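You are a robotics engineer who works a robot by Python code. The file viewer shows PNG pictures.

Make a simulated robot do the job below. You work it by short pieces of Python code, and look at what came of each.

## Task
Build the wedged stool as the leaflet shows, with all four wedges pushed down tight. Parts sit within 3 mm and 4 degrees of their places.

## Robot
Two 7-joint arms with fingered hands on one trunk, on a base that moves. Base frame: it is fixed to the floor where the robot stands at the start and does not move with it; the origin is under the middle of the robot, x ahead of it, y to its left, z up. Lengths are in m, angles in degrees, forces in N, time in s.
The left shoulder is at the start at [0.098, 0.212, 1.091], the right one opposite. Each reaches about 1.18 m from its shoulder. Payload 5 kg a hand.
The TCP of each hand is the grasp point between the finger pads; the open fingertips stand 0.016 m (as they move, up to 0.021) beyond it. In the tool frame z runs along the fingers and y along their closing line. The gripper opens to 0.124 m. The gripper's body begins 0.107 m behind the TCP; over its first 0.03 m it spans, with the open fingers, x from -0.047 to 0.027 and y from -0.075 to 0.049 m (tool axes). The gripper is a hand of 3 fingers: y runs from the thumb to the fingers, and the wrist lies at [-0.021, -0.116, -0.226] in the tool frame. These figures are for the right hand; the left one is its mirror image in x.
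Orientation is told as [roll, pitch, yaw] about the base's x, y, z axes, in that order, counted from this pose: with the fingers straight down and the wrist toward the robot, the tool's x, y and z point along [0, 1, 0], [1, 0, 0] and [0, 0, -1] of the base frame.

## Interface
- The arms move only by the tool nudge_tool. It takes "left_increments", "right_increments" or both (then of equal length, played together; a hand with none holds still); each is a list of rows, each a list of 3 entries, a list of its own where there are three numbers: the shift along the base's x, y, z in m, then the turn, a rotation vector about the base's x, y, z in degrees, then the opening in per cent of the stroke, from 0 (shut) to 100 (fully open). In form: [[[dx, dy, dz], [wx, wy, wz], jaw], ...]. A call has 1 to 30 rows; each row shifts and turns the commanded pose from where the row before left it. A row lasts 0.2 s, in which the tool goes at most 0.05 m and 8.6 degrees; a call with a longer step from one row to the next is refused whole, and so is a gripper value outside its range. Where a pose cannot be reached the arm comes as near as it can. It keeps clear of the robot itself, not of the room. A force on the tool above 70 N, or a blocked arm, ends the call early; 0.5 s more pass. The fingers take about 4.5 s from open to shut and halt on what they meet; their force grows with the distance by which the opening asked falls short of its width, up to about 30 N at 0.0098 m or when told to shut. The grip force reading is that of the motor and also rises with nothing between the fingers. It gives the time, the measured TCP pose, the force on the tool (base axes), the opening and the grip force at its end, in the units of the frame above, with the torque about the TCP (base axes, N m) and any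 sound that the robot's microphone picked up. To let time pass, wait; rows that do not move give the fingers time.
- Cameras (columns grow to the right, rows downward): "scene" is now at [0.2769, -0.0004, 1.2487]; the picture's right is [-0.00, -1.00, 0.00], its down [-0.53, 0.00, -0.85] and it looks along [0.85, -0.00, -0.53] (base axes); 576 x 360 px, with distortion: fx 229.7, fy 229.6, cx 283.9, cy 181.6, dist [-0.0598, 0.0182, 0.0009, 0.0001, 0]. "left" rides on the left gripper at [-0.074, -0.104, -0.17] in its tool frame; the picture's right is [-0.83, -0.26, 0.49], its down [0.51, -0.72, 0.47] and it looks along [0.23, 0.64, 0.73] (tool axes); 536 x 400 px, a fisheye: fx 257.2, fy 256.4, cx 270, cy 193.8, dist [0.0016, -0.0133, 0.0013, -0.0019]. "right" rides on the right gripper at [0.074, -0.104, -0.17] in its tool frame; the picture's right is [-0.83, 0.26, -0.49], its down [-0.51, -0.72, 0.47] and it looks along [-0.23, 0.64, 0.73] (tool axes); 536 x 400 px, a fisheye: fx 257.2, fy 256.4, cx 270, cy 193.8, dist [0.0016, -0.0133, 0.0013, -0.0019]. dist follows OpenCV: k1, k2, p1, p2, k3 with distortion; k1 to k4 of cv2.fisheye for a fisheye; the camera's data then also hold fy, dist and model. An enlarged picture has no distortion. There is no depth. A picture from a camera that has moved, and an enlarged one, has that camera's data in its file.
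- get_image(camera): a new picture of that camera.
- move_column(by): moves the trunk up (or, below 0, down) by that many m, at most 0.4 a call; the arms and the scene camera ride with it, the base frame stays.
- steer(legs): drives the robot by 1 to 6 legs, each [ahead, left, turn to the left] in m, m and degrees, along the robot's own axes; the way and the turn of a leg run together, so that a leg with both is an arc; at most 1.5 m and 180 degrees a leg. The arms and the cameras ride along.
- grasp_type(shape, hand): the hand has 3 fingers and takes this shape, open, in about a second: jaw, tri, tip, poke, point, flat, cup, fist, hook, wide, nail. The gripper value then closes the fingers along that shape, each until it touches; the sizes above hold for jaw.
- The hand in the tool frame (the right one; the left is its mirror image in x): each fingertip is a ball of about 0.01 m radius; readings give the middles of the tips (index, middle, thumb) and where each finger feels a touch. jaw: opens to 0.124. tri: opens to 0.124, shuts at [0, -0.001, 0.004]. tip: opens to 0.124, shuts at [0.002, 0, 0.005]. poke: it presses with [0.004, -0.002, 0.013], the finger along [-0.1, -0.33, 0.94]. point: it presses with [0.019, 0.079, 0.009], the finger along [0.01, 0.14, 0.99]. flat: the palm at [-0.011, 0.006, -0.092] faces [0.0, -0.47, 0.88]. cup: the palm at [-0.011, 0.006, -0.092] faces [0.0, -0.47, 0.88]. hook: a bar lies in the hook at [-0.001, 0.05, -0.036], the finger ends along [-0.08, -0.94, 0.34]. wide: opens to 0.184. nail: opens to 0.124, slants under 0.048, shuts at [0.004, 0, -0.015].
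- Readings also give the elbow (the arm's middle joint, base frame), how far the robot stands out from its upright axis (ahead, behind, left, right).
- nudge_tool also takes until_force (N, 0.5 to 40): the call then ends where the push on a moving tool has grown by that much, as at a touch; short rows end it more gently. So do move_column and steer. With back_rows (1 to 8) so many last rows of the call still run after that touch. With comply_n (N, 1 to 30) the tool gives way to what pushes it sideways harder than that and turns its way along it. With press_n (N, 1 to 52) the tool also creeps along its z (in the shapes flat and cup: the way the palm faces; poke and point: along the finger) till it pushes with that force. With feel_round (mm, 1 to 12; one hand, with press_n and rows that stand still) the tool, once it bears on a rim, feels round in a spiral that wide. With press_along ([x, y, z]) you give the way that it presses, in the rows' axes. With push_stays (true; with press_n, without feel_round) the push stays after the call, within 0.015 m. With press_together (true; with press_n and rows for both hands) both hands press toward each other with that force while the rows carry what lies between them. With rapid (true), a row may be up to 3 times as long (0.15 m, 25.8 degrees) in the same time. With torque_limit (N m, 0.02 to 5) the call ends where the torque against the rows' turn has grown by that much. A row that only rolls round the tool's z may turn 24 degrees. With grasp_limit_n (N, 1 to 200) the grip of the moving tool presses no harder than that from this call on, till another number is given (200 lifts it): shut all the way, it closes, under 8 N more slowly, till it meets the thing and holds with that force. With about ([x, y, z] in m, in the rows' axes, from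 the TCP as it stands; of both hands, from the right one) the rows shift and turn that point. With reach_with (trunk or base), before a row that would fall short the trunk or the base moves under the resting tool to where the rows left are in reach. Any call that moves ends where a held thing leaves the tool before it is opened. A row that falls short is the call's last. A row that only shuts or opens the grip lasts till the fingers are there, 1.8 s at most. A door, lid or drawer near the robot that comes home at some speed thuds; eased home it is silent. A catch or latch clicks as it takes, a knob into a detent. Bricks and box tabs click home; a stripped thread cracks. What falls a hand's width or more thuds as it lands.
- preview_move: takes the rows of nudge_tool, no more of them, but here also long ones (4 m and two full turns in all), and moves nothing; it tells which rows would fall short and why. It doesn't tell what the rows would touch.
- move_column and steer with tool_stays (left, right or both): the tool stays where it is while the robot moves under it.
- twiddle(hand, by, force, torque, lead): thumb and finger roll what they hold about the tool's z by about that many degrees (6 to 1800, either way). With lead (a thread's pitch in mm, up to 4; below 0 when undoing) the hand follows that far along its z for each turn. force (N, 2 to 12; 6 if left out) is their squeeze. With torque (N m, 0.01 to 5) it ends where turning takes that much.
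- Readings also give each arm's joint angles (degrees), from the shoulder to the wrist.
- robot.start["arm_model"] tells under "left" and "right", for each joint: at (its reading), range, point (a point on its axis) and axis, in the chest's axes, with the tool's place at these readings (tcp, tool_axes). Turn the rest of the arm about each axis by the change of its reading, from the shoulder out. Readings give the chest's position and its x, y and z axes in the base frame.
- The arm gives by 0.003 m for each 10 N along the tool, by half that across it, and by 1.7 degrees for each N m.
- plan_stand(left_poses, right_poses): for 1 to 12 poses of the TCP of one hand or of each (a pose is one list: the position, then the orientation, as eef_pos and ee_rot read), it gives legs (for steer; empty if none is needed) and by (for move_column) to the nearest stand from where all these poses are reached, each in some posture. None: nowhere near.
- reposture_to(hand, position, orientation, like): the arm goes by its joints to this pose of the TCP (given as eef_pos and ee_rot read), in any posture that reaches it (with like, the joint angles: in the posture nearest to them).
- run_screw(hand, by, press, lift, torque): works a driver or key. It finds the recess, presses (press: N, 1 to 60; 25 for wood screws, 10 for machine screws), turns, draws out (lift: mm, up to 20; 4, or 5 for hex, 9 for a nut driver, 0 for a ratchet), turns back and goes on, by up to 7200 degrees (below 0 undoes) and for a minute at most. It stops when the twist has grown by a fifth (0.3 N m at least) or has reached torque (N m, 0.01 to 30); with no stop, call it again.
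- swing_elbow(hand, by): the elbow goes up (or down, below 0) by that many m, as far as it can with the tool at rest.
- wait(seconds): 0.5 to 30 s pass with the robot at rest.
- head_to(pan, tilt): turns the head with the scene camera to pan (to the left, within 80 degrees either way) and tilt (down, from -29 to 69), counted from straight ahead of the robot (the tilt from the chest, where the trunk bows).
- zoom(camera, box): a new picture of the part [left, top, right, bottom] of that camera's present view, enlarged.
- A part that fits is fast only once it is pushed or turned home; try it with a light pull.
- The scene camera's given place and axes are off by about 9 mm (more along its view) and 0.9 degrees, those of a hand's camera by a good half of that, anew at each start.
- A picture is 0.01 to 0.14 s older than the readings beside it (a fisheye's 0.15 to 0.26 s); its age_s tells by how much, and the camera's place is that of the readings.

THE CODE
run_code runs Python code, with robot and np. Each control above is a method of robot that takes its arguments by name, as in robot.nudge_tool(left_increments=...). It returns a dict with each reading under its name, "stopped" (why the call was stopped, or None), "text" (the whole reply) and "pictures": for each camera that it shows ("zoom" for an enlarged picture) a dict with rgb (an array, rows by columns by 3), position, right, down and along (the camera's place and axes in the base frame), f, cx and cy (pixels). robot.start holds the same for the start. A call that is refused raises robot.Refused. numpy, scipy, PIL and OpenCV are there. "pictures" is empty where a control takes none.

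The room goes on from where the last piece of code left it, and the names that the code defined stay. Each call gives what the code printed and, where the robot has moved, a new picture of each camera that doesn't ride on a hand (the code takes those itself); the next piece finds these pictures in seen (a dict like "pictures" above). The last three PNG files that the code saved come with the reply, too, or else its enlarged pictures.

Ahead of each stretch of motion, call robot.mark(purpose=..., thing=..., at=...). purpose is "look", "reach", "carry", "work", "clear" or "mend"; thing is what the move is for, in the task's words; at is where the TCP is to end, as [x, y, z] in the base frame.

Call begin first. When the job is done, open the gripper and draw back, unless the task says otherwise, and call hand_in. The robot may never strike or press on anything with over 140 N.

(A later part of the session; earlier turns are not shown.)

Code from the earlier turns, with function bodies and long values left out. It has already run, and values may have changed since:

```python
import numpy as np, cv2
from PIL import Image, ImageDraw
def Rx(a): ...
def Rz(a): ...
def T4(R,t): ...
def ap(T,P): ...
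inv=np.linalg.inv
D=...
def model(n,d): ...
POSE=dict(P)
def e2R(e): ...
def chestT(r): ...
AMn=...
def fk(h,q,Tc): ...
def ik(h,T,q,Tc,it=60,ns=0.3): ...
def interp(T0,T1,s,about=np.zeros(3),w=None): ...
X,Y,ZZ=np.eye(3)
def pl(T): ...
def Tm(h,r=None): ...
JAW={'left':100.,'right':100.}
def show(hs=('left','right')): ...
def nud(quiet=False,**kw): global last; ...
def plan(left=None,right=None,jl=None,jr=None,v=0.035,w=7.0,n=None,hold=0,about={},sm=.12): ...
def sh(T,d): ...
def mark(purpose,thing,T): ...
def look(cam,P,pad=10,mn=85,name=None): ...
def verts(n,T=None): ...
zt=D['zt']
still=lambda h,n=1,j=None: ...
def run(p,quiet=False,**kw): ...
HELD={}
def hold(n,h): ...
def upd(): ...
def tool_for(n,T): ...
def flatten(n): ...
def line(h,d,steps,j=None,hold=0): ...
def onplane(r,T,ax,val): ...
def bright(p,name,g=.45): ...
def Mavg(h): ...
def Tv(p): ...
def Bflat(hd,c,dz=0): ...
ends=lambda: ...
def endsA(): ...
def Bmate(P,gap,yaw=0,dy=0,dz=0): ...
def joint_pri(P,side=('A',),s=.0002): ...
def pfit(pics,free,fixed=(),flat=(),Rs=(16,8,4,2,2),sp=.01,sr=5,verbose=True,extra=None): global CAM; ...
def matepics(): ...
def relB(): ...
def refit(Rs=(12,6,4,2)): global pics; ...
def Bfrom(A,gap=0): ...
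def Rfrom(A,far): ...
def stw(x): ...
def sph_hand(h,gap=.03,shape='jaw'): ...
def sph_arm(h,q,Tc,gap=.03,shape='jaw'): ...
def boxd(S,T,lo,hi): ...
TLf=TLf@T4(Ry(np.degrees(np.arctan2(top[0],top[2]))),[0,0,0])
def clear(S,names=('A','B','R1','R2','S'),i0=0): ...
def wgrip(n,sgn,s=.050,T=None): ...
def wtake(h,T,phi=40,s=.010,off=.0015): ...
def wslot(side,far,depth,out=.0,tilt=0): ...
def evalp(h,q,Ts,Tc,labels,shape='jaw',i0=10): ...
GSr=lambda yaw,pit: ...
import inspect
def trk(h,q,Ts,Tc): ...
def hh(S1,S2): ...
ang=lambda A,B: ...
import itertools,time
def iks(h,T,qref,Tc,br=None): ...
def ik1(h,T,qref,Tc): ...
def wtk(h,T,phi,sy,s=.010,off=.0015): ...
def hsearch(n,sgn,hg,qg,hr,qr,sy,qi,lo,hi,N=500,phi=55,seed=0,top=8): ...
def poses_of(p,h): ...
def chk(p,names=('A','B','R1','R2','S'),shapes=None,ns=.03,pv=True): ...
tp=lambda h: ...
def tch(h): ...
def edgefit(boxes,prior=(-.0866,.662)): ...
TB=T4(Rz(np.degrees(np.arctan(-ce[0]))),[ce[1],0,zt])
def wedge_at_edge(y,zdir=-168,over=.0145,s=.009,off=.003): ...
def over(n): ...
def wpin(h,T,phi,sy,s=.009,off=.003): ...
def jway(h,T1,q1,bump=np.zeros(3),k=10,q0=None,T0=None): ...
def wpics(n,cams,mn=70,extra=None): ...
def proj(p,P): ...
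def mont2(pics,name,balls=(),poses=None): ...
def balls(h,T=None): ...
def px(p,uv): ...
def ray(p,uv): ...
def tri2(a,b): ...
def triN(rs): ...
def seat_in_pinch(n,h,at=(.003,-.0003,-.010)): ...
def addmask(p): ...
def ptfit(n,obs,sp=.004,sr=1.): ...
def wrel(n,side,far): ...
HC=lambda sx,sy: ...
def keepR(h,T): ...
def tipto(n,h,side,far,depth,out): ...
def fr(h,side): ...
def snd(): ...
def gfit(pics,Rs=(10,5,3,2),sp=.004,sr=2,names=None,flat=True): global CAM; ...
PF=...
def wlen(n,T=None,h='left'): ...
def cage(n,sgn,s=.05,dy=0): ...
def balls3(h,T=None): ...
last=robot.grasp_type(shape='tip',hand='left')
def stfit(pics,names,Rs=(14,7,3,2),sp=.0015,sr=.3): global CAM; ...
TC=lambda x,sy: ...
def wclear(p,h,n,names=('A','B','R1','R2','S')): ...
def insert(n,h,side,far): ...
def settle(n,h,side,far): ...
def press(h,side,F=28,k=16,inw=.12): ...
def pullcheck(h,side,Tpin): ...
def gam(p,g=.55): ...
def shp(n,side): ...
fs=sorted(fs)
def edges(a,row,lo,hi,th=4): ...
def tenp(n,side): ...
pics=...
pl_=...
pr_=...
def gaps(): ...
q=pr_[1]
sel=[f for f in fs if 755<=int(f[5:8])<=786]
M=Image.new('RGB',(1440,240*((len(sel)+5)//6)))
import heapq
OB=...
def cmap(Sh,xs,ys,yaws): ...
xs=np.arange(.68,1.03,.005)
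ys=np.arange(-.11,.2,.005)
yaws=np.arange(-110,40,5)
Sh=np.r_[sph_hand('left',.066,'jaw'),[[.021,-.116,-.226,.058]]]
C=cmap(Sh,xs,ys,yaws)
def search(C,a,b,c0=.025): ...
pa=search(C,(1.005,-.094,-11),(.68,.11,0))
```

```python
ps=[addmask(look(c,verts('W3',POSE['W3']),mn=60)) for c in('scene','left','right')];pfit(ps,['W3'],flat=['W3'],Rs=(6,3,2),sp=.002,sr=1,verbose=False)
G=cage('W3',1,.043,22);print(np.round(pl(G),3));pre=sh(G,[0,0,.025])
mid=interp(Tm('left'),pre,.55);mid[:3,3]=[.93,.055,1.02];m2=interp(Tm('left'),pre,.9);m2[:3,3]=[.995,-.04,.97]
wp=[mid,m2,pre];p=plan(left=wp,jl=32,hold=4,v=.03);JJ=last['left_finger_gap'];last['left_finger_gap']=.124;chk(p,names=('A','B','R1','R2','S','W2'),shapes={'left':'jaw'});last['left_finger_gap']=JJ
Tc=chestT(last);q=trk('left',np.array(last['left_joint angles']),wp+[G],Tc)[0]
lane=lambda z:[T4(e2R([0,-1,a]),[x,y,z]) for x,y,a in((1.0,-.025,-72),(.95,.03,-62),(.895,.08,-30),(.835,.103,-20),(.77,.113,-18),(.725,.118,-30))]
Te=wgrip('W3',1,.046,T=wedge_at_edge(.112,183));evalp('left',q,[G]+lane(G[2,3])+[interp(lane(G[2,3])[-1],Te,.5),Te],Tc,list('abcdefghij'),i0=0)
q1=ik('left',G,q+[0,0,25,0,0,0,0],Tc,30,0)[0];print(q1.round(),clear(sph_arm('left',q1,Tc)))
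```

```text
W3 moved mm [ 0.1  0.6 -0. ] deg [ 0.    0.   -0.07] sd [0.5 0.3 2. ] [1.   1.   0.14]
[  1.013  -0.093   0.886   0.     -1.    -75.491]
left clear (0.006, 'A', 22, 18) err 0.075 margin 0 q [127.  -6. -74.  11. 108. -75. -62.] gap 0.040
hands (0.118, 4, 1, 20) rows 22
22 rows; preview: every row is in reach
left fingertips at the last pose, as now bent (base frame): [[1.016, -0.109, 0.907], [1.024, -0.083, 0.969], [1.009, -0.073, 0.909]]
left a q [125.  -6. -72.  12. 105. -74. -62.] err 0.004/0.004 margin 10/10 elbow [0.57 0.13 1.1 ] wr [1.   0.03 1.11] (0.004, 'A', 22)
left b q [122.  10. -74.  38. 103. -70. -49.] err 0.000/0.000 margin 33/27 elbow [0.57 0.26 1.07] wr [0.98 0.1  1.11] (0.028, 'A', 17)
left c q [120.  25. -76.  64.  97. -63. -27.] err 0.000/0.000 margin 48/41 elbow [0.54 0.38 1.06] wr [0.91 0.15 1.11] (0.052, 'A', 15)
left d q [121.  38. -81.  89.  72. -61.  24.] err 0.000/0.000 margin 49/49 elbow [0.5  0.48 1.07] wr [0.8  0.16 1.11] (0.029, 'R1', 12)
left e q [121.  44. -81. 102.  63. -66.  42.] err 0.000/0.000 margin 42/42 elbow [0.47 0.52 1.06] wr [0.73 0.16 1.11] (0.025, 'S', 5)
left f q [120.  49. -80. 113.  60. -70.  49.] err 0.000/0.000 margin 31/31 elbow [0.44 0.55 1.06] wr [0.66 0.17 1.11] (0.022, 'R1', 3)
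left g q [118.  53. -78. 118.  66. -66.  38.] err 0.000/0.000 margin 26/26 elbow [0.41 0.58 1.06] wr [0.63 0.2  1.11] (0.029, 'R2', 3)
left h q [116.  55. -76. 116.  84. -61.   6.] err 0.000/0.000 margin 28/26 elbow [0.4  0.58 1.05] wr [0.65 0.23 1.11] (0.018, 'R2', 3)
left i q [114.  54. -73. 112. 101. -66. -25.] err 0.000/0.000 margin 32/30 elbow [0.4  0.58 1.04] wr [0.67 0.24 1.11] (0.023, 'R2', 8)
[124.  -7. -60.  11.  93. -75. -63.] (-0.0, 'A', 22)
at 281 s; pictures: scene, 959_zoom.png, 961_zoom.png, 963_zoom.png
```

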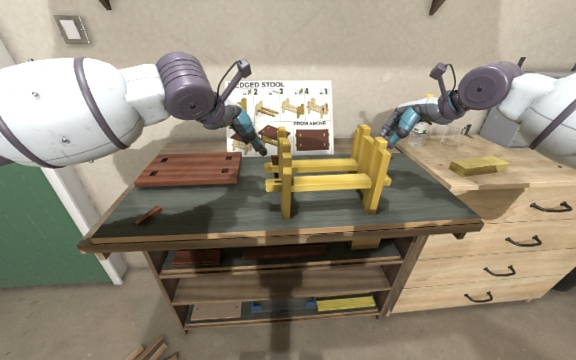

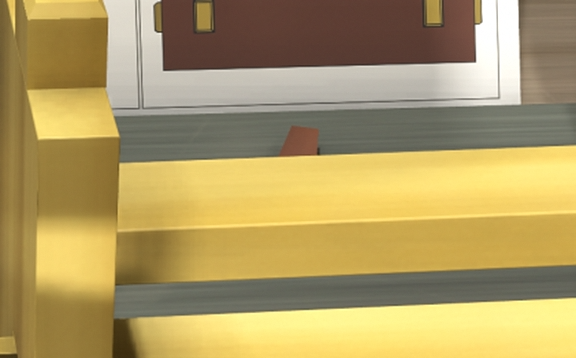

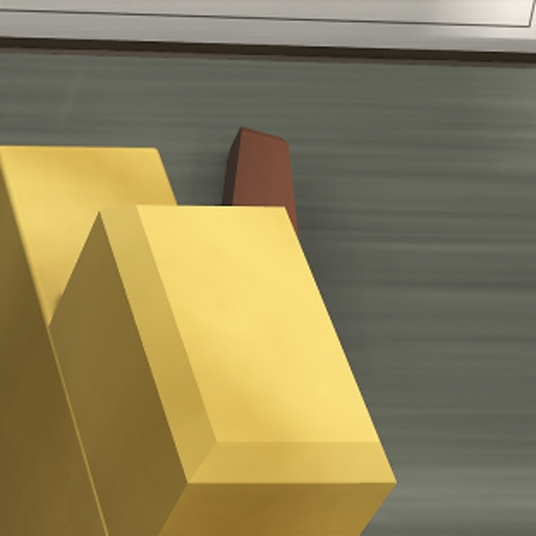

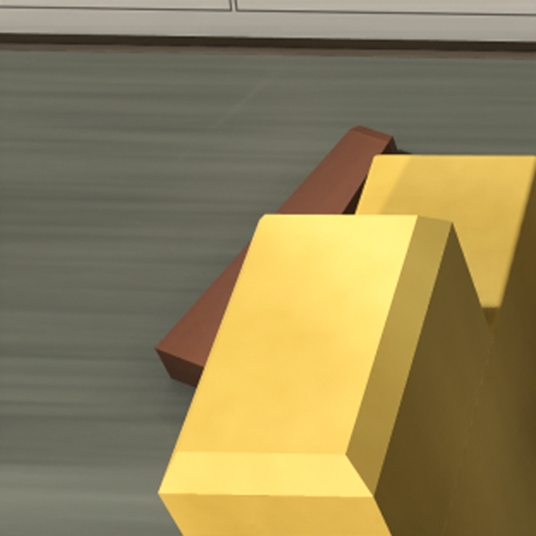

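```python
def swivels(h,T,q,Tc,gap=.03,shape='jaw',i0=0,names=('A','B','R1','R2','S')):
    q,e,m,P=ik(h,T,q,Tc,60,.3)
    if e>.003: return []
    out=[]
    for sg in(1,-1):
        qq=q.copy();nv=None
        for k in range(14):
            F,P,A=fk(h,qq,Tc);mg=np.minimum(qq-AMn[h]['rg'][:,0],AMn[h]['rg'][:,1]-qq).min()
            if mg<4: break
            out.append((clear(sph_arm(h,qq,Tc,gap,shape),names,i0),round(float(P[3][2]),2),round(float(mg)),qq.round().astype(int).tolist()))
            J=np.r_[np.cross(A,F[:3,3]-P).T,A.T];v=np.linalg.svd(J)[2][-1];v=v*(sg*np.sign(v[2]) if nv is None else np.sign(v@nv));nv=v;qq=ik(h,T,qq+12*v,Tc,6,0)[0]
    return sorted(out,key=lambda o:o[1])
def best(o):
    if not o: return None
    g=[a for a in o if a[0][0]>=.02];return (g[0] if g else max(o))
Tc0=chestT(last);WE=wedge_at_edge(.112,183)
def gseat(h,roll,yaw=0,pit=0,T=None):
    sg=1 if h=='left' else -1;T=POSE['S'] if T is None else T;return T4(Rz(4.9)@Rx(-sg*roll)@e2R([0,pit,yaw]),ap(T,[sg*.163,0,.005]))
print(POSE['S'].round(3))
for dx,dy in((0,0),(.05,0),(.08,.0),(.08,.06),(.12,.06),(.12,.12)):
    Tc=sh(Tc0,[dx,dy,0]);print('=====',dx,dy)
    print('W3',best(swivels('left',cage('W3',1,.048,8),[125,5,-72,40,105,-74,-62],Tc)))
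    print('yup',best(swivels('right',wpin('right',WE,55,1),[68,39,-70,119,77,43,-45],Tc,shape='tip')))
    print('ydown',best(swivels('left',wpin('left',WE,55,-1),[146,17,-120,133,60,-98,-20],Tc,shape='tip')))
    print('Bnear',best(swivels('right',wpin('right',wslot('B',0,.03),55,1),[123,60,-77,100,82,-54,58],Tc,shape='tip',i0=13)))
    for a in((25,0,0),(25,0,-25),(15,0,-35),(0,60,30)): print('seat',a,best(swivels('right',gseat('right',*a),[130,5,-90,60,70,-67,30],Tc,.06,i0=11,names=('A','B','R1','R2','W2'))))
```

```text
[[-0.087 -0.996  0.     0.926]
 [ 0.996 -0.087  0.     0.301]
 [ 0.     0.     1.     0.891]
 [ 0.     0.     0.     1.   ]]
===== 0 0
W3 None
yup ((0.046, 'tab', 12), 0.61, 28, [33, 7, -30, 116, 11, 22, 7])
ydown ((0.065, 'tab', 12), 1.13, 6, [132, 27, -108, 131, 50, -109, -34])
Bnear ((0.041, 'B', 13), 0.78, 5, [77, 19, 7, 113, 46, -110, 38])
seat (25, 0, 0) ((-0.027, 'A', 19), 1.29, 8, [153, 6, -139, 75, 112, -18, 66])
seat (25, 0, -25) ((-0.031, 'A', 19), 1.29, 7, [154, 7, -140, 90, 25, -36, 151])
seat (15, 0, -35) ((-0.008, 'A', 20), 1.3, 4, [155, 1, -143, 92, 23, -49, 151])
seat (0, 60, 30) None
===== 0.05 0
W3 ((0.024, 'A', 22), 1.07, 23, [121, 0, -66, 28, 101, -80, -65])
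yup ((0.046, 'tab', 12), 0.62, 23, [33, 15, -39, 121, 36, 26, -19])
ydown ((0.065, 'tab', 12), 1.2, 7, [141, 22, -116, 137, 57, -105, -21])
Bnear ((0.041, 'B', 13), 0.77, 5, [74, 24, 7, 120, 52, -110, 44])
seat (25, 0, 0) ((-0.027, 'A', 19), 1.32, 6, [158, 7, -141, 86, 96, -16, 86])
seat (25, 0, -25) ((-0.031, 'A', 19), 1.31, 8, [156, 8, -139, 99, 24, -42, 154])
seat (15, 0, -35) ((-0.01, 'A', 21), 1.32, 5, [157, 2, -142, 100, 23, -55, 153])
seat (0, 60, 30) ((0.022, 'A', 22), 1.15, 18, [133, -5, -99, 38, 105, -83, -22])
===== 0.08 0.0
W3 ((0.026, 'A', 22), 1.01, 27, [114, 4, -51, 43, 85, -85, -57])
yup ((0.046, 'tab', 12), 0.62, 20, [28, 14, -37, 124, 27, 25, -13])
ydown None
Bnear ((0.041, 'B', 13), 0.77, 6, [71, 28, 7, 124, 56, -109, 48])
seat (25, 0, 0) ((-0.027, 'A', 19), 1.34, 5, [160, 8, -142, 91, 85, -15, 99])
seat (25, 0, -25) ((-0.031, 'A', 19), 1.32, 8, [158, 8, -139, 104, 23, -45, 156])
seat (15, 0, -35) ((-0.013, 'A', 21), 1.33, 6, [159, 2, -141, 105, 23, -58, 154])
seat (0, 60, 30) ((0.027, 'A', 22), 1.16, 22, [134, -1, -100, 50, 105, -81, -16])
===== 0.08 0.06
W3 ((0.023, 'A', 22), 1.02, 19, [114, -4, -44, 37, 76, -85, -57])
yup ((0.046, 'tab', 12), 0.63, 17, [25, 17, -30, 127, 21, 25, -1])
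ydown ((0.065, 'tab', 12), 1.22, 9, [143, 11, -115, 135, 64, -106, -13])
Bnear ((0.041, 'B', 13), 0.77, 6, [70, 30, 13, 121, 60, -109, 42])
seat (25, 0, 0) ((-0.027, 'A', 19), 1.34, 5, [161, 14, -142, 94, 84, -15, 94])
seat (25, 0, -25) ((-0.031, 'A', 19), 1.31, 8, [157, 16, -139, 107, 19, -44, 153])
seat (15, 0, -35) ((-0.014, 'A', 21), 1.32, 5, [158, 10, -142, 109, 18, -58, 152])
seat (0, 60, 30) ((0.03, 'A', 22), 1.16, 30, [135, 7, -101, 57, 105, -80, -16])
===== 0.12 0.06
W3 ((0.031, 'tab', 26), 0.98, 24, [109, 1, -45, 52, 76, -86, -49])
yup ((0.046, 'tab', 12), 0.64, 14, [22, 21, -34, 130, 28, 27, -10])
ydown ((0.065, 'tab', 12), 1.23, 6, [144, 8, -115, 138, 68, -107, -7])
Bnear ((0.041, 'B', 13), 0.77, 7, [66, 34, 15, 126, 64, -108, 46])
seat (25, 0, 0) ((-0.027, 'A', 19), 1.35, 6, [162, 17, -141, 101, 70, -18, 107])
seat (25, 0, -25) ((-0.031, 'A', 19), 1.32, 8, [159, 17, -139, 113, 19, -48, 155])
seat (15, 0, -35) ((-0.016, 'A', 21), 1.33, 5, [160, 10, -142, 115, 18, -63, 154])
seat (0, 60, 30) ((0.021, 'B', 26), 1.14, 31, [132, 11, -93, 67, 97, -84, -9])
===== 0.12 0.12
W3 ((0.026, 'A', 22), 0.97, 13, [107, -10, -31, 45, 59, -90, -52])
yup ((0.046, 'tab', 12), 0.65, 12, [15, 18, -21, 132, 6, 27, 17])
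ydown ((0.065, 'tab', 12), 1.22, 8, [143, 1, -112, 132, 71, -107, -7])
Bnear ((0.041, 'B', 13), 1.09, 14, [156, 91, -110, 121, 96, -51, 48])
seat (25, 0, 0) ((-0.027, 'A', 19), 1.34, 6, [163, 24, -141, 103, 72, -18, 100])
seat (25, 0, -25) ((-0.031, 'A', 19), 1.31, 8, [158, 25, -139, 116, 15, -47, 151])
seat (15, 0, -35) ((-0.018, 'A', 21), 1.32, 4, [159, 18, -143, 118, 13, -62, 151])
seat (0, 60, 30) ((0.022, 'A', 22), 1.14, 31, [132, 17, -93, 72, 97, -84, -10])
at 281 s; pictures: none, as the robot has not moved
```

```python
z=look('scene',verts('W1',POSE['W1']),mn=60);pfit([z],['W1'],flat=['W1'],Rs=(6,3,2),sp=.002,sr=1,verbose=False)
G=cage('W1',1,.048,-30)@T4(np.eye(3),[0,.002,0]);pre=sh(G,[0,0,.02]);mark('reach','wedge',G)
mid=interp(Tm('left'),pre,.45);mid[2,3]=1.0;wp=[mid,sh(G,[0,0,.05]),pre]
last=robot.grasp_type(shape='jaw',hand='left');JAW['left']=100;show(['left'])
p=plan(left=wp,jl=36,hold=3,v=.035)
if 'every row' in chk(p,names=('A','R1','R2','S','W2')): run(p);tch('left')
ps=wpics('W1',['scene','left'],mn=70,extra=tp('left'));addmask(ps[1]);mont2(ps,'m.png',balls3('left'))
```

```text
W1 moved mm [ 0.  -0.2 -0. ] deg [0.   0.   0.03] sd [0.4 0.3 2. ] [1.   1.   0.15]
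left p [0.8207, 0.0656, 1.0083] e [-34.9, 1.1, 18.2] F [0.5, -0.3, 0.3] M [0.0, 0.0, 0.01] gap 0.1154 gf 0.0 q [129.0, 48.0, -83.0, 111.0, 60.0, -64.0, 100.0] elb [0.4408, 0.5442, 1.1171]
t 282.1 stopped: None | 
left clear (0.027, 'A', 10, 0) err 0.000 margin 18 q [134.  67. -94. 124.  57. -96.  96.] gap 0.045
hands (0.295, 10, 10, 0) rows 16
16 rows; preview: every row is in reach
left fingertips at the last pose, as now bent (base frame): [[0.749, 0.391, 0.904], [0.732, 0.41, 0.903], [0.636, 0.303, 0.904]]
left p [0.6893, 0.3504, 0.9074] e [-0.1, -0.7, 41.8] F [0.0, 0.1, 0.0] M [0.0, -0.03, -0.02] gap 0.044 gf 0.0 q [134.0, 67.0, -94.0, 124.0, 57.0, -96.0, 96.0] elb [0.317, 0.6405, 1.1197]
t 285.6 stopped: None | left_mean force: [0.06, -0.04, -0.41] | right_mean force: [0.0, -0.38, -0.3] | left joints allow a turn about the tool's z of: [250.0, -80.0]
 tips [[-0.0073, 0.0324, 0.0047], [0.0153, 0.0327, 0.0052], [0.0001, -0.0327, 0.0045]] touch None gap 0.044 gf 0.0 F [0.06, -0.04, -0.41] [0.0, 0.1, 0.0] p [0.6893, 0.3504, 0.9074] t 285.6
at 286 s; pictures: scene, m.png
```

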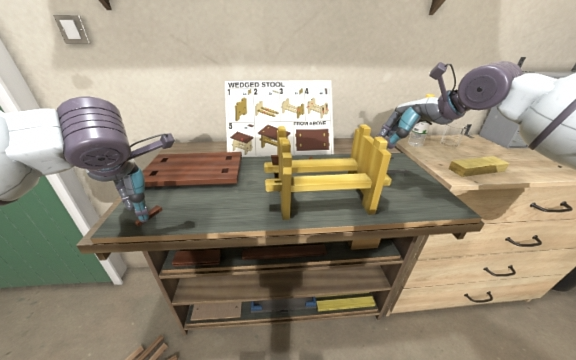

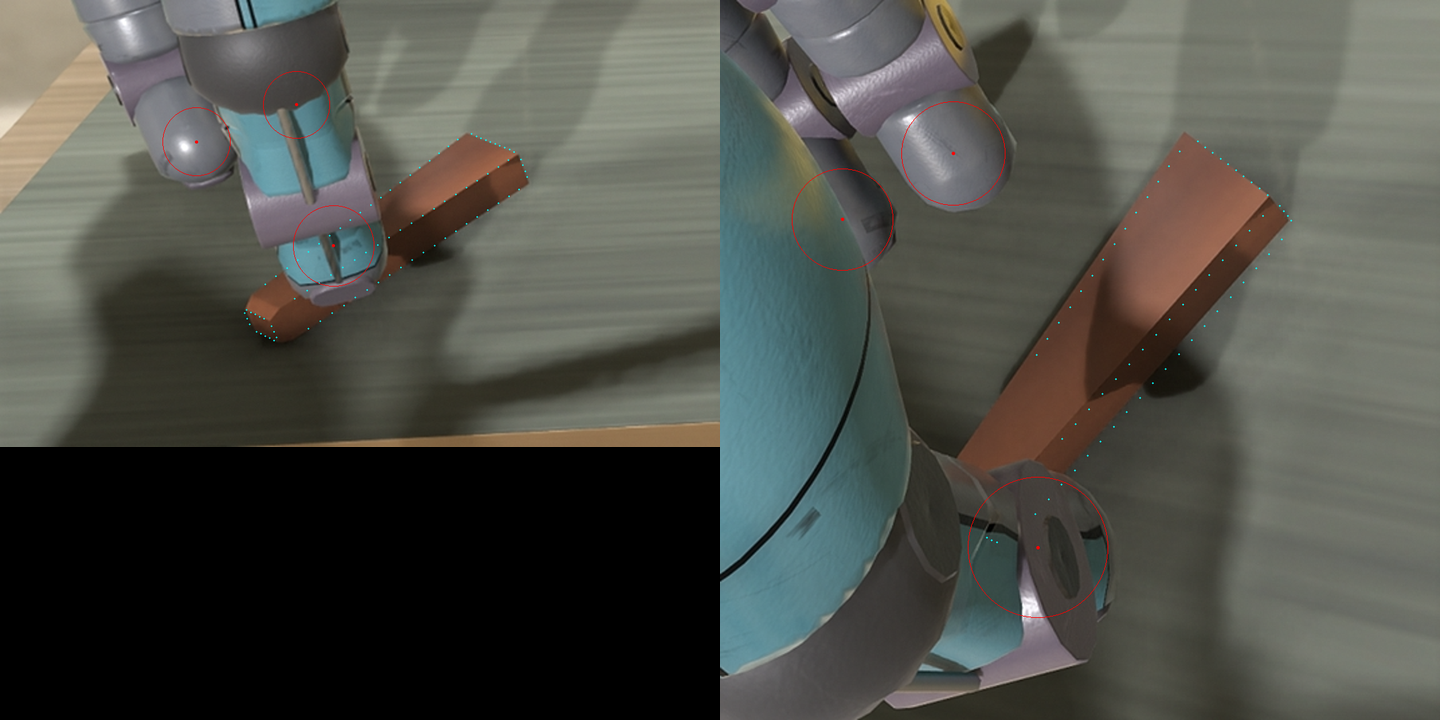

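```python
run(plan(left=sh(G,[0,0,.0015]),n=3,hold=1),quiet=True)
nud(quiet=True,left_increments=still('left',2,0),grasp_limit_n=4,press_n=2);tch('left')
POSE['W1']=Tm('left')@inv(inv(POSE['W1'])@cage('W1',1,.051,-4))@T4(np.eye(3),[-.002,0,0]);flatten('W1')
ps=wpics('W1',['scene','left'],mn=70,extra=tp('left'));addmask(ps[1]);pfit(ps,['W1'],flat=['W1'],Rs=(20,10,5,3,2),sp=.004,sr=4);mont2(ps,'m.png')
```

```text
tips [[-0.0079, 0.016, 0.0051], [0.0159, 0.0094, 0.0035], [-0.0006, -0.0158, 0.0035]] touch [[-0.0117, 0.0084, 0.0072], [0.0131, 0.0016, 0.007], [0.001, -0.0086, 0.0066]] gap 0.0094 gf 4.3 F [0.66, 0.18, 2.12] [-0.3, 0.9, 2.1] p [0.6894, 0.3492, 0.8865] t 289.7
fit: s/W1 43/70 0.22 l/W1 52/54 0.25
W1 moved mm [ 2.   5.6 -0. ] deg [ 0.    0.   11.83] sd [0.2 0.2 4. ] [4.   4.   0.12]
  st left [-0.   0.2  0.2] [-0.01  0.   -0.  ]
  st scene [ 0.  -0.1 -0. ] [0.01 0.01 0.01]
at 290 s; pictures: scene, m.png
```

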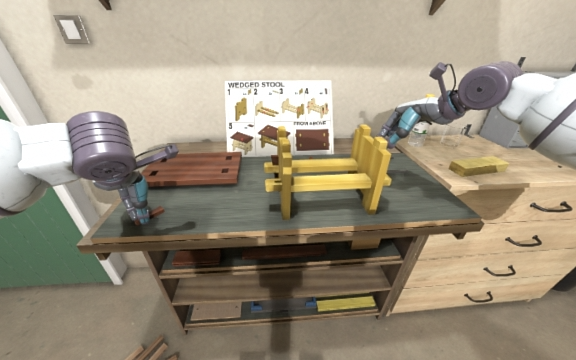

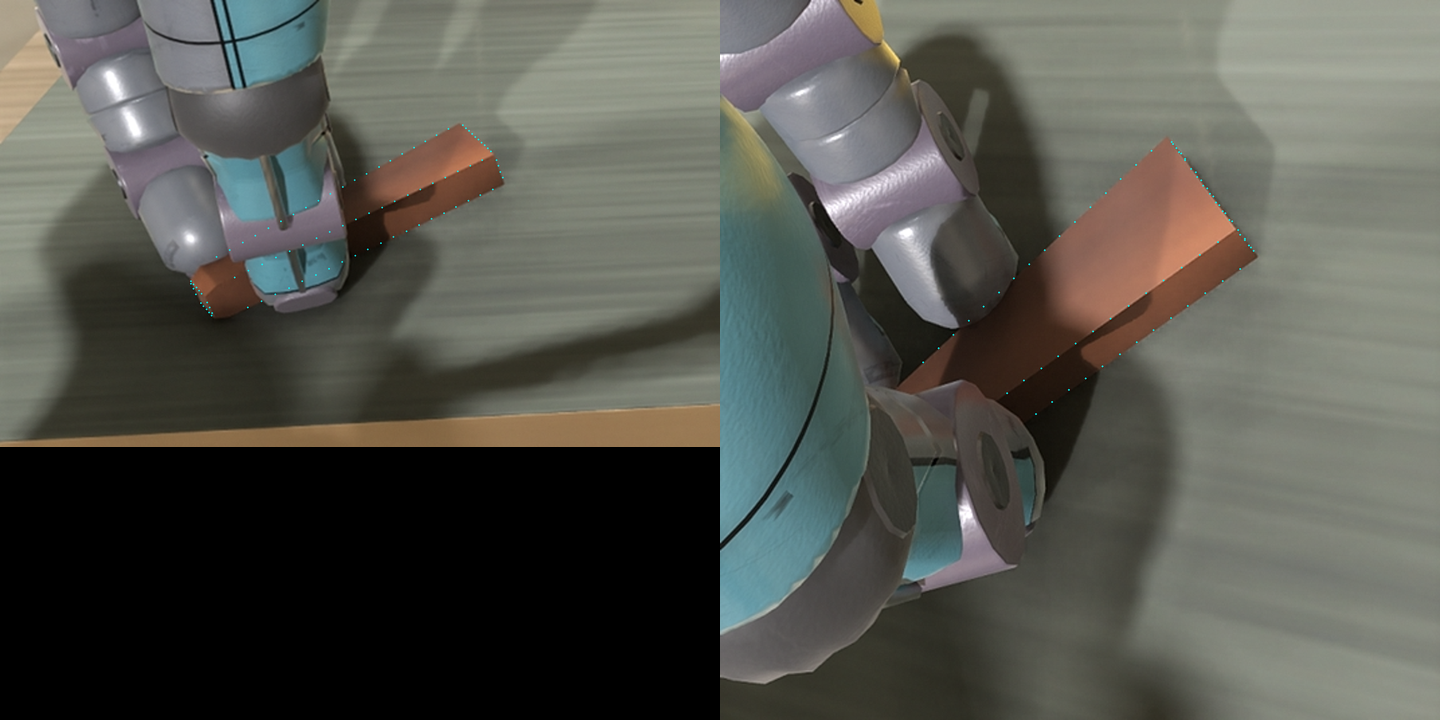

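```python
hold('W1','left');WE=wedge_at_edge(.112,185,over=.0148);Te=tool_for('W1',sh(WE,[.008,0,0]));mark('carry','wedge',tool_for('W1',WE))
p=plan(left=[sh(interp(Tm('left'),Te,.6),[.01,.004,0]),Te],v=.014,w=6,hold=3)
if 'every row' in chk(p): run(p,press_n=3);tch('left');upd();flatten('W1')
ps=wpics('W1',['scene','left'],mn=70,extra=tp('left'));addmask(ps[1]);pfit(ps,['W1'],flat=['W1'],Rs=(20,10,5,3,2),sp=.004,sr=6);print(over('W1'),np.degrees(np.arctan2(*POSE['W1'][1::-1,2])));mont2(ps,'m.png')
```

```text
left clear (0.025, 'R2', 8, 24) err 0.000 margin 18 q [124.  52. -86. 105. 115. -64. -45.] gap 0.000
hands (0.337, 9, 10, 24) rows 28
28 rows; preview: every row is in reach
left fingertips at the last pose, as now bent (base frame): [[0.676, 0.105, 0.881], [0.701, 0.111, 0.882], [0.686, 0.137, 0.883]]
left p [0.6844, 0.1198, 0.8859] e [0.2, -1.3, -92.6] F [-1.3, 0.7, 3.6] M [0.03, 0.03, 0.04] gap 0.0094 gf 3.9 q [120.0, 52.0, -81.0, 106.0, 114.0, -67.0, -44.0] elb [0.416, 0.5673, 1.0677]
t 295.5 stopped: None | left_mean force: [0.13, 1.23, 2.82] | left_touch: [[-0.0114, 0.0079, 0.0068], [0.0128, 0.0013, 0.0066], [0.0002, -0.0106, 0.0086]] | right_mean force: [0.12, -0.43, 0.15] | left joints allow a turn about the tool's z of: [140.0, -190.0]
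 tips [[-0.0076, 0.0151, 0.0054], [0.0159, 0.0094, 0.0035], [0.0002, -0.017, 0.004]] touch [[-0.0114, 0.0079, 0.0068], [0.0128, 0.0013, 0.0066], [0.0002, -0.0106, 0.0086]] gap 0.0094 gf 3.9 F [0.13, 1.23, 2.82] [-1.3, 0.7, 3.6] p [0.6844, 0.1198, 0.8859] t 295.5
fit: s/W1 41/74 0.53 l/W1 50/53 0.19
W1 moved mm [-0.5  2.2 -0. ] deg [ 0.  -0.  -0.1] sd [0.2 0.2 4. ] [6.  6.  0.1]
  st left [-0.4 -0.3  0.3] [ 0.03 -0.03 -0.01]
  st scene [-0.1  0.  -0.1] [ 0.   -0.03  0.01]
pinch point -0.0073, CG 0.0150 -174.96775356807132
at 296 s; pictures: scene, m.png
```

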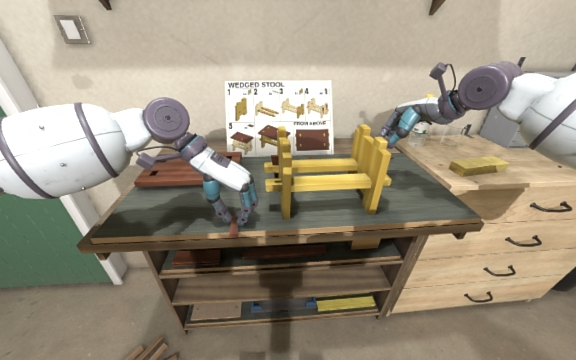

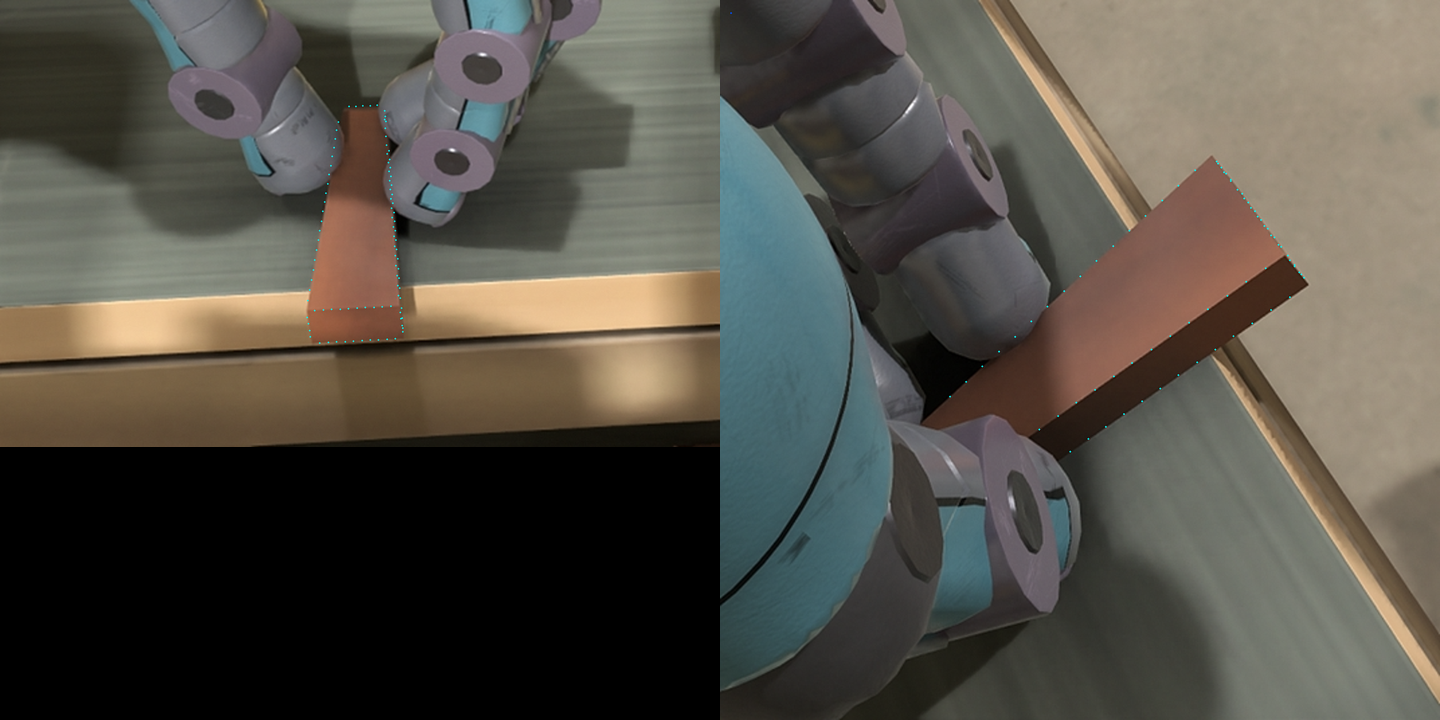

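```python
hold('W1','left');nud(quiet=True,left_increments=line('left',-TB[:3,0],[.0035,.0035]));upd();flatten('W1')
mark('clear','wedge',sh(Tm('left'),[-.025,0,.05]))
nud(quiet=True,left_increments=line('left',ZZ,[.0015],22)+still('left',1,22)+line('left',ZZ,[.006,.014],22)+line('left',[-.9,0,1],[.024,.016],22));HELD.pop('W1')
last=robot.grasp_type(shape='tip',hand='left');JAW['left']=100
ps=wpics('W1',['scene','left'],mn=70);pfit(ps[:1],['W1'],flat=['W1'],Rs=(12,6,3,2),sp=.002,sr=3,verbose=False);print(over('W1'));mont2(ps,'m0.png')
G=wpin('left',POSE['W1'],55,-1);pre=G@PF['left']@T4(np.eye(3),[0,0,-.032])@inv(PF['left']);pre2=sh(G@T4(np.eye(3),[0,0,-.06]),[0,0,.004])
mid=interp(Tm('left'),pre2,.6);mid[:3,3]=[.61,.07,.935];mark('reach','wedge',G)
p=plan(left=[mid,pre2,pre],jl=15,hold=4,v=.02)
if 'every row' in chk(p,names=('A','R2','W1')):
    run(p);tch('left')
    ps=wpics('W1',['left'],extra=tp('left')[[0,2]]);addmask(ps[0]);ex=[addmask(look('left',verts('S',POSE['S'])))]
    Tact=stfit(ps+ex,['W1','S']);mont2(ps+ex,'m.png',balls('left',Tact))
    d=G[:3,3]-Tact[:3,3]+[0,0,.0005]+POSE['W1'][:3,2]*.0005;B0=np.array([b[0] for b in balls('left',Tact)]);print(d,ap(inv(POSE['W1']),B0+d).round(4))
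```

```text
W1 moved mm [-0.5 -1.   0. ] deg [-0.   -0.   -1.05] sd [0.3 0.2 2. ] [3.   3.   0.11]
pinch point -0.0139, CG 0.0084
left clear (0.012, 'W1', 10, 18) err 0.000 margin 10 q [ 143.   19. -118.  132.   59. -102.  -21.] gap 0.019
hands (0.287, 19, 17, 9) rows 21
21 rows; preview: every row is in reach
left fingertips at the last pose, as now bent (base frame): [[0.616, 0.077, 0.807], [0.58, 0.048, 0.888], [0.611, 0.105, 0.946]]
left p [0.6107, 0.0884, 0.8742] e [60.8, 78.1, -79.9] F [-0.1, -0.8, 0.0] M [-0.01, 0.01, 0.0] gap 0.0189 gf 0.1 q [144.0, 19.0, -117.0, 132.0, 59.0, -102.0, -22.0] elb [0.5402, 0.336, 1.2147]
t 303.2 stopped: None | left_mean force: [-0.04, -0.16, -0.22] | right_mean force: [0.09, -0.15, 0.02] | left joints allow a turn about the tool's z of: [110.0, -300.0]
 tips [[-0.002, 0.0191, 0.0051], [0.0133, -0.004, -0.0571], [-0.0006, -0.0205, 0.0039]] touch None gap 0.0189 gf 0.1 F [-0.04, -0.16, -0.22] [-0.1, -0.8, 0.0] p [0.6107, 0.0884, 0.8742] t 303.2
fit: l/W1 30/45 0.23 l/W1 29/44 0.21 l/S 266/339 0.15
tool by vision - reading [1.4 0.6 1.5] [ 0.2  -0.12 -0.17]
[0.0236 0.0186 0.0003] [[ 0.006  -0.0187 -0.0097]
 [-0.0002  0.0205 -0.0085]]
at 303 s; pictures: scene, m0.png, m.png
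```

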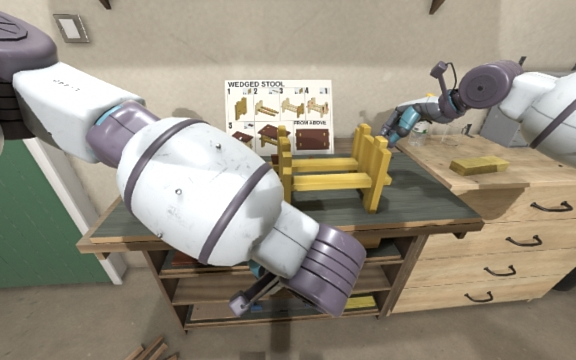

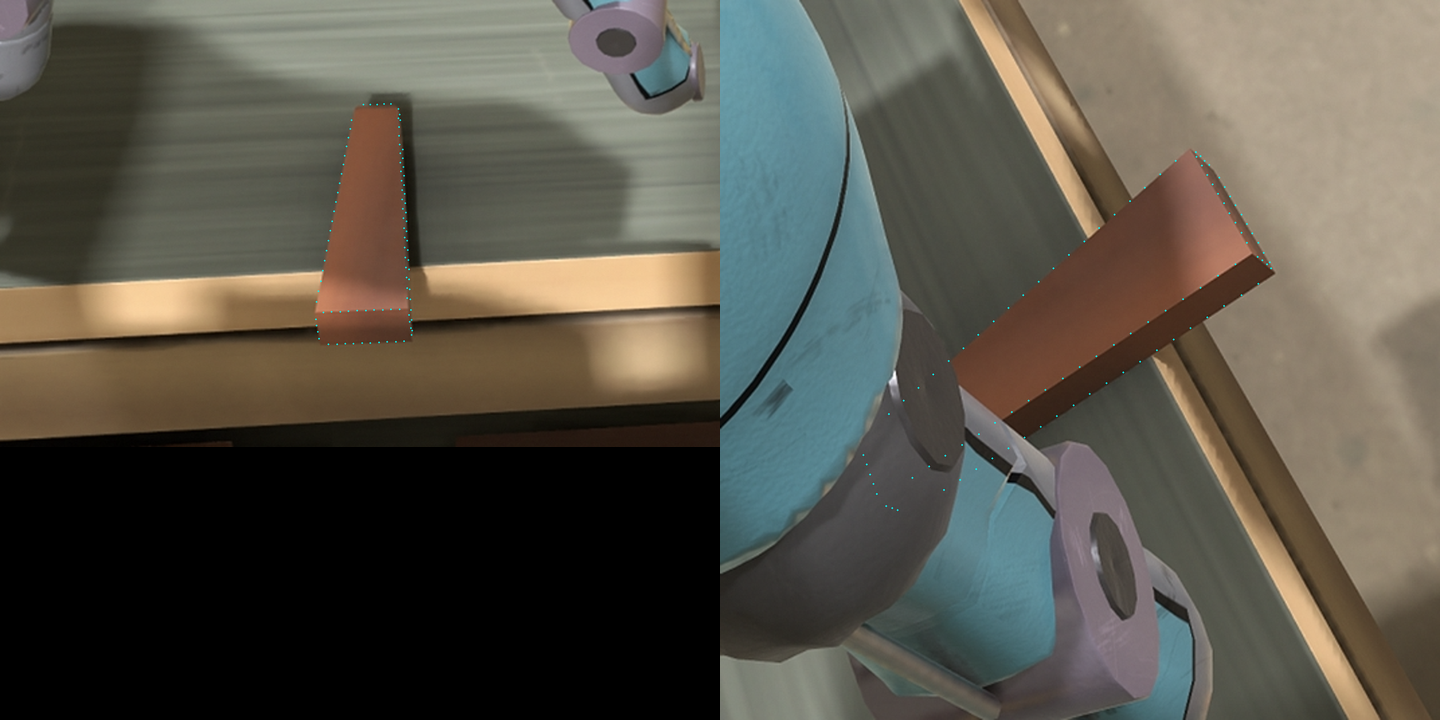

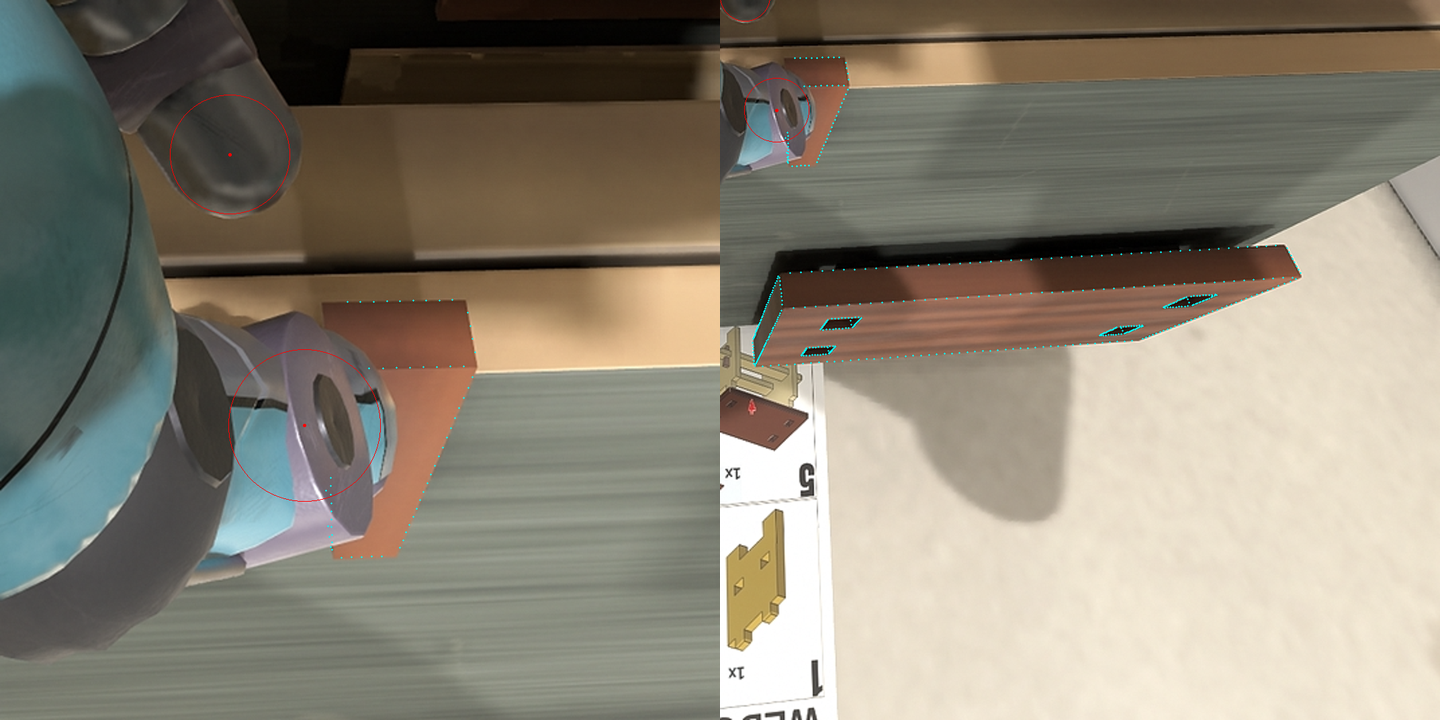

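```python
run(plan(left=sh(Tm('left'),d),n=5,hold=3),quiet=True);tch('left')
ps=wpics('W1',['left'],extra=tp('left')[[0,2]]);addmask(ps[0]);ex=[addmask(look('left',verts('S',POSE['S'])))]
Tact=stfit(ps+ex,['W1','S']);B0=ap(inv(POSE['W1']),[b[0] for b in balls('left',Tact)]);print(B0.round(4));m=B0.mean(0)
if abs(m[0]-.003)<.002 and abs(m[2]+.009)<.003 and -.0005<m[1]<.003:
    nud(quiet=True,left_increments=still('left',3,0),grasp_limit_n=15);tch('left');HELD['W1']=('left',inv(Tact)@POSE['W1'])
    ps=wpics('W1',['left'],extra=tp('left')[[0,2]]);ex=[addmask(look('left',verts('S',POSE['S'])))];Tact=stfit(ex,['S'])
mont2(ps,'m.png',balls('left',Tact))
```

```text
tips [[-0.002, 0.0191, 0.0051], [0.0133, -0.004, -0.0571], [-0.0006, -0.0205, 0.0039]] touch None gap 0.0189 gf 0.0 F [0.18, 0.01, -0.48] [0.6, 0.3, -1.3] p [0.6346, 0.1061, 0.8766] t 304.9
fit: l/W1 20/22 0.25 l/W1 20/22 0.22 l/S 263/341 0.14
tool by vision - reading [0.8 0.9 0.4] [ 0.15 -0.08 -0.18]
[[ 0.0066 -0.0177 -0.0093]
 [ 0.0004  0.0215 -0.0082]]
 tips [[-0.0035, 0.0125, 0.0053], [0.0132, -0.004, -0.0685], [-0.0002, -0.0122, 0.0032]] touch [[-0.0033, 0.005, 0.0033], None, [-0.0016, -0.0047, 0.0038]] gap 0.0065 gf 14.3 F [0.13, -0.08, -0.01] [-0.1, 0.4, -0.1] p [0.6346, 0.1061, 0.8766] t 306.8
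fit: l/S 274/341 0.17
tool by vision - reading [1.2 0.9 0.5] [ 0.13 -0.02 -0.15]
at 307 s; pictures: scene, m.png
```

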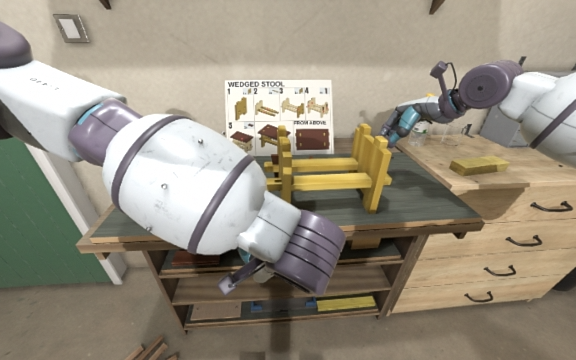

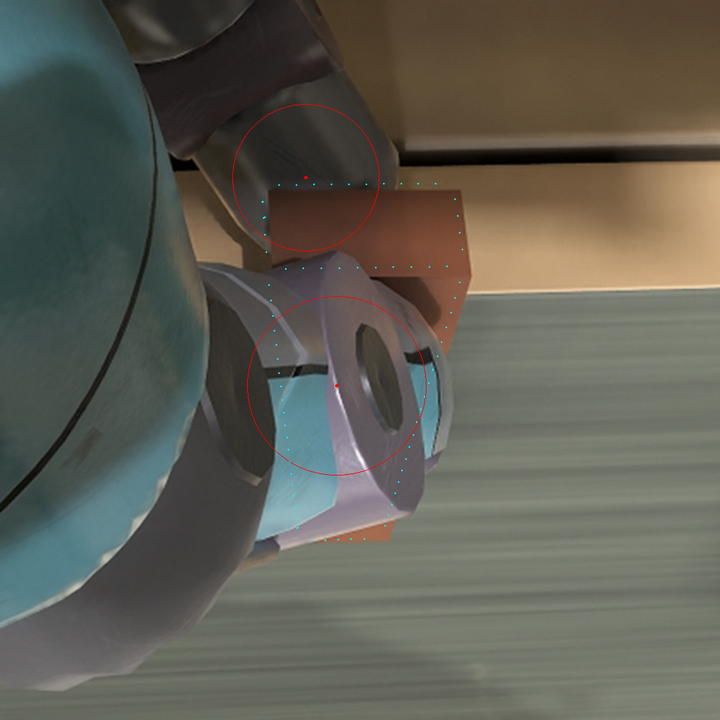

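```python
q=ps[0];ptfit('W1',[(q,HC(1,-1),[269,190]),(q,HC(-1,-1),[460,190]),(q,HC(-1,1),[472,276]),(q,TC(-.0101,1),[387,541]),(q,TC(0,1),[305,541])],sp=.001,sr=2)
HELD['W1']=('left',inv(Tact)@POSE['W1']);print(ap(inv(POSE['W1']),[b[0] for b in balls('left',Tact)]).round(4))
Ti=tool_for('W1',wslot('A',0,-.011,.008));Tl=sh(Tm('left'),[0,0,.05]);mark('carry','wedge',tool_for('W1',wslot('A',0,.034,.001)))
Tc=chestT(last);q0=np.array(last['left_joint angles']);ql=ik('left',Tl,q0,Tc,20,0)[0];qi=ik('left',Ti,[130,48,-85,120,62,-66,105],Tc,30,0)[0];print(qi.round())
p=plan(left=[Tl]+jway('left',Ti,qi,[.02,.075,.05],q0=ql,T0=Tl),hold=3,v=.035,w=8.);wc=wclear(p,'left','W1');print(wc);t=chk(p);chk({'left_increments':p['left_increments'][:-7]},pv=False)
```

```text
ptfit [0.  0.7 0.7] [1.03 0.63 0.31] [-0.4  0.1  0.7  0.5 -0.3 -0.7 -1.2 -0.3  1.1  0.3]
[[ 0.005  -0.012  -0.0088]
 [ 0.0033  0.013  -0.0082]]
[134.  49. -83. 123.  61. -72. 110.]
(0.006, 'A', 0, 27)
left clear (0.01, 'A', 10, 27) err 0.000 margin 12 q [127.  48. -74. 123.  60. -77. 108.] gap 0.000
hands (0.284, 0, 10, 27) rows 31
31 rows; preview: every row is in reach
left fingertips at the last pose, as now bent (base frame): [[0.746, 0.034, 1.031], [0.714, 0.082, 1.083], [0.721, 0.03, 1.031]]
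left clear (0.037, 'A', 9, 9) err 0.000 margin 12 q [132.  50. -78. 124.  60. -81.  87.] gap 0.000
hands (0.306, 19, 17, 6) rows 24
at 307 s; pictures: scene
```

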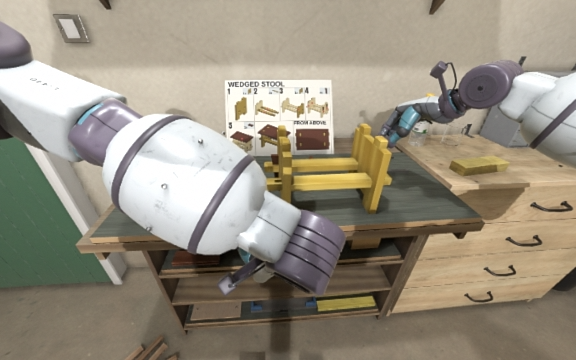

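```python
run(p);tch('left');upd()
ps=wpics('W1',['scene','left'],mn=60,extra=ap(wslot('A',0,.03),[[.03,0,-.07]]));addmask(ps[1])
ex=[addmask(look('left',verts('A',POSE['A']))),look('scene',verts('A',POSE['A']))]
pfit(ps+ex,[],fixed=['A','R1','R2'],Rs=(10,5,3,2));POSE['W1']=Tv(ps[1])@HELD['W1'][1];mont2(ps+ex,'m.png')
```

```text
left p [0.7316, 0.0344, 1.0323] e [-34.2, 1.7, 19.1] F [0.2, -0.2, -0.4] M [-0.03, 0.01, -0.02] gap 0.0062 gf 15.3 q [128.0, 48.0, -76.0, 123.0, 60.0, -76.0, 108.0] elb [0.44, 0.5445, 1.116]
t 313.3 stopped: None | left_mean force: [-0.63, 0.77, -0.48] | left_touch: [[-0.003, 0.0047, 0.005], -, [-0.0031, -0.0048, 0.0039]] | right_mean force: [0.21, 0.04, 0.04] | left joints allow a turn about the tool's z of: [70.0, -80.0]
 tips [[-0.0035, 0.0125, 0.0053], [0.013, -0.0034, -0.0713], [-0.0017, -0.0128, 0.0032]] touch [[-0.003, 0.0047, 0.005], None, [-0.0031, -0.0048, 0.0039]] gap 0.0062 gf 15.3 F [-0.63, 0.77, -0.48] [0.2, -0.2, -0.4] p [0.7316, 0.0344, 1.0323] t 313.3
fit: s/A 132/145 0.21 s/R1 71/71 0.24 s/R2 86/96 0.26 l/A 65/80 0.29 l/R1 2/30 0.41 l/R2 23/35 0.66 l/A 252/270 0.40 l/R1 61/114 0.14 l/R2 69/83 0.17 s/A 228/265 0.33 s/R1 122/122 0.27 s/R2 142/157 0.26
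  st left [0.5 0.7 0. ] [-0.11  0.02  0.09]
  st scene [ 0. -0.  0.] [-0.    0.01 -0.04]
at 313 s; pictures: scene, m.png
```

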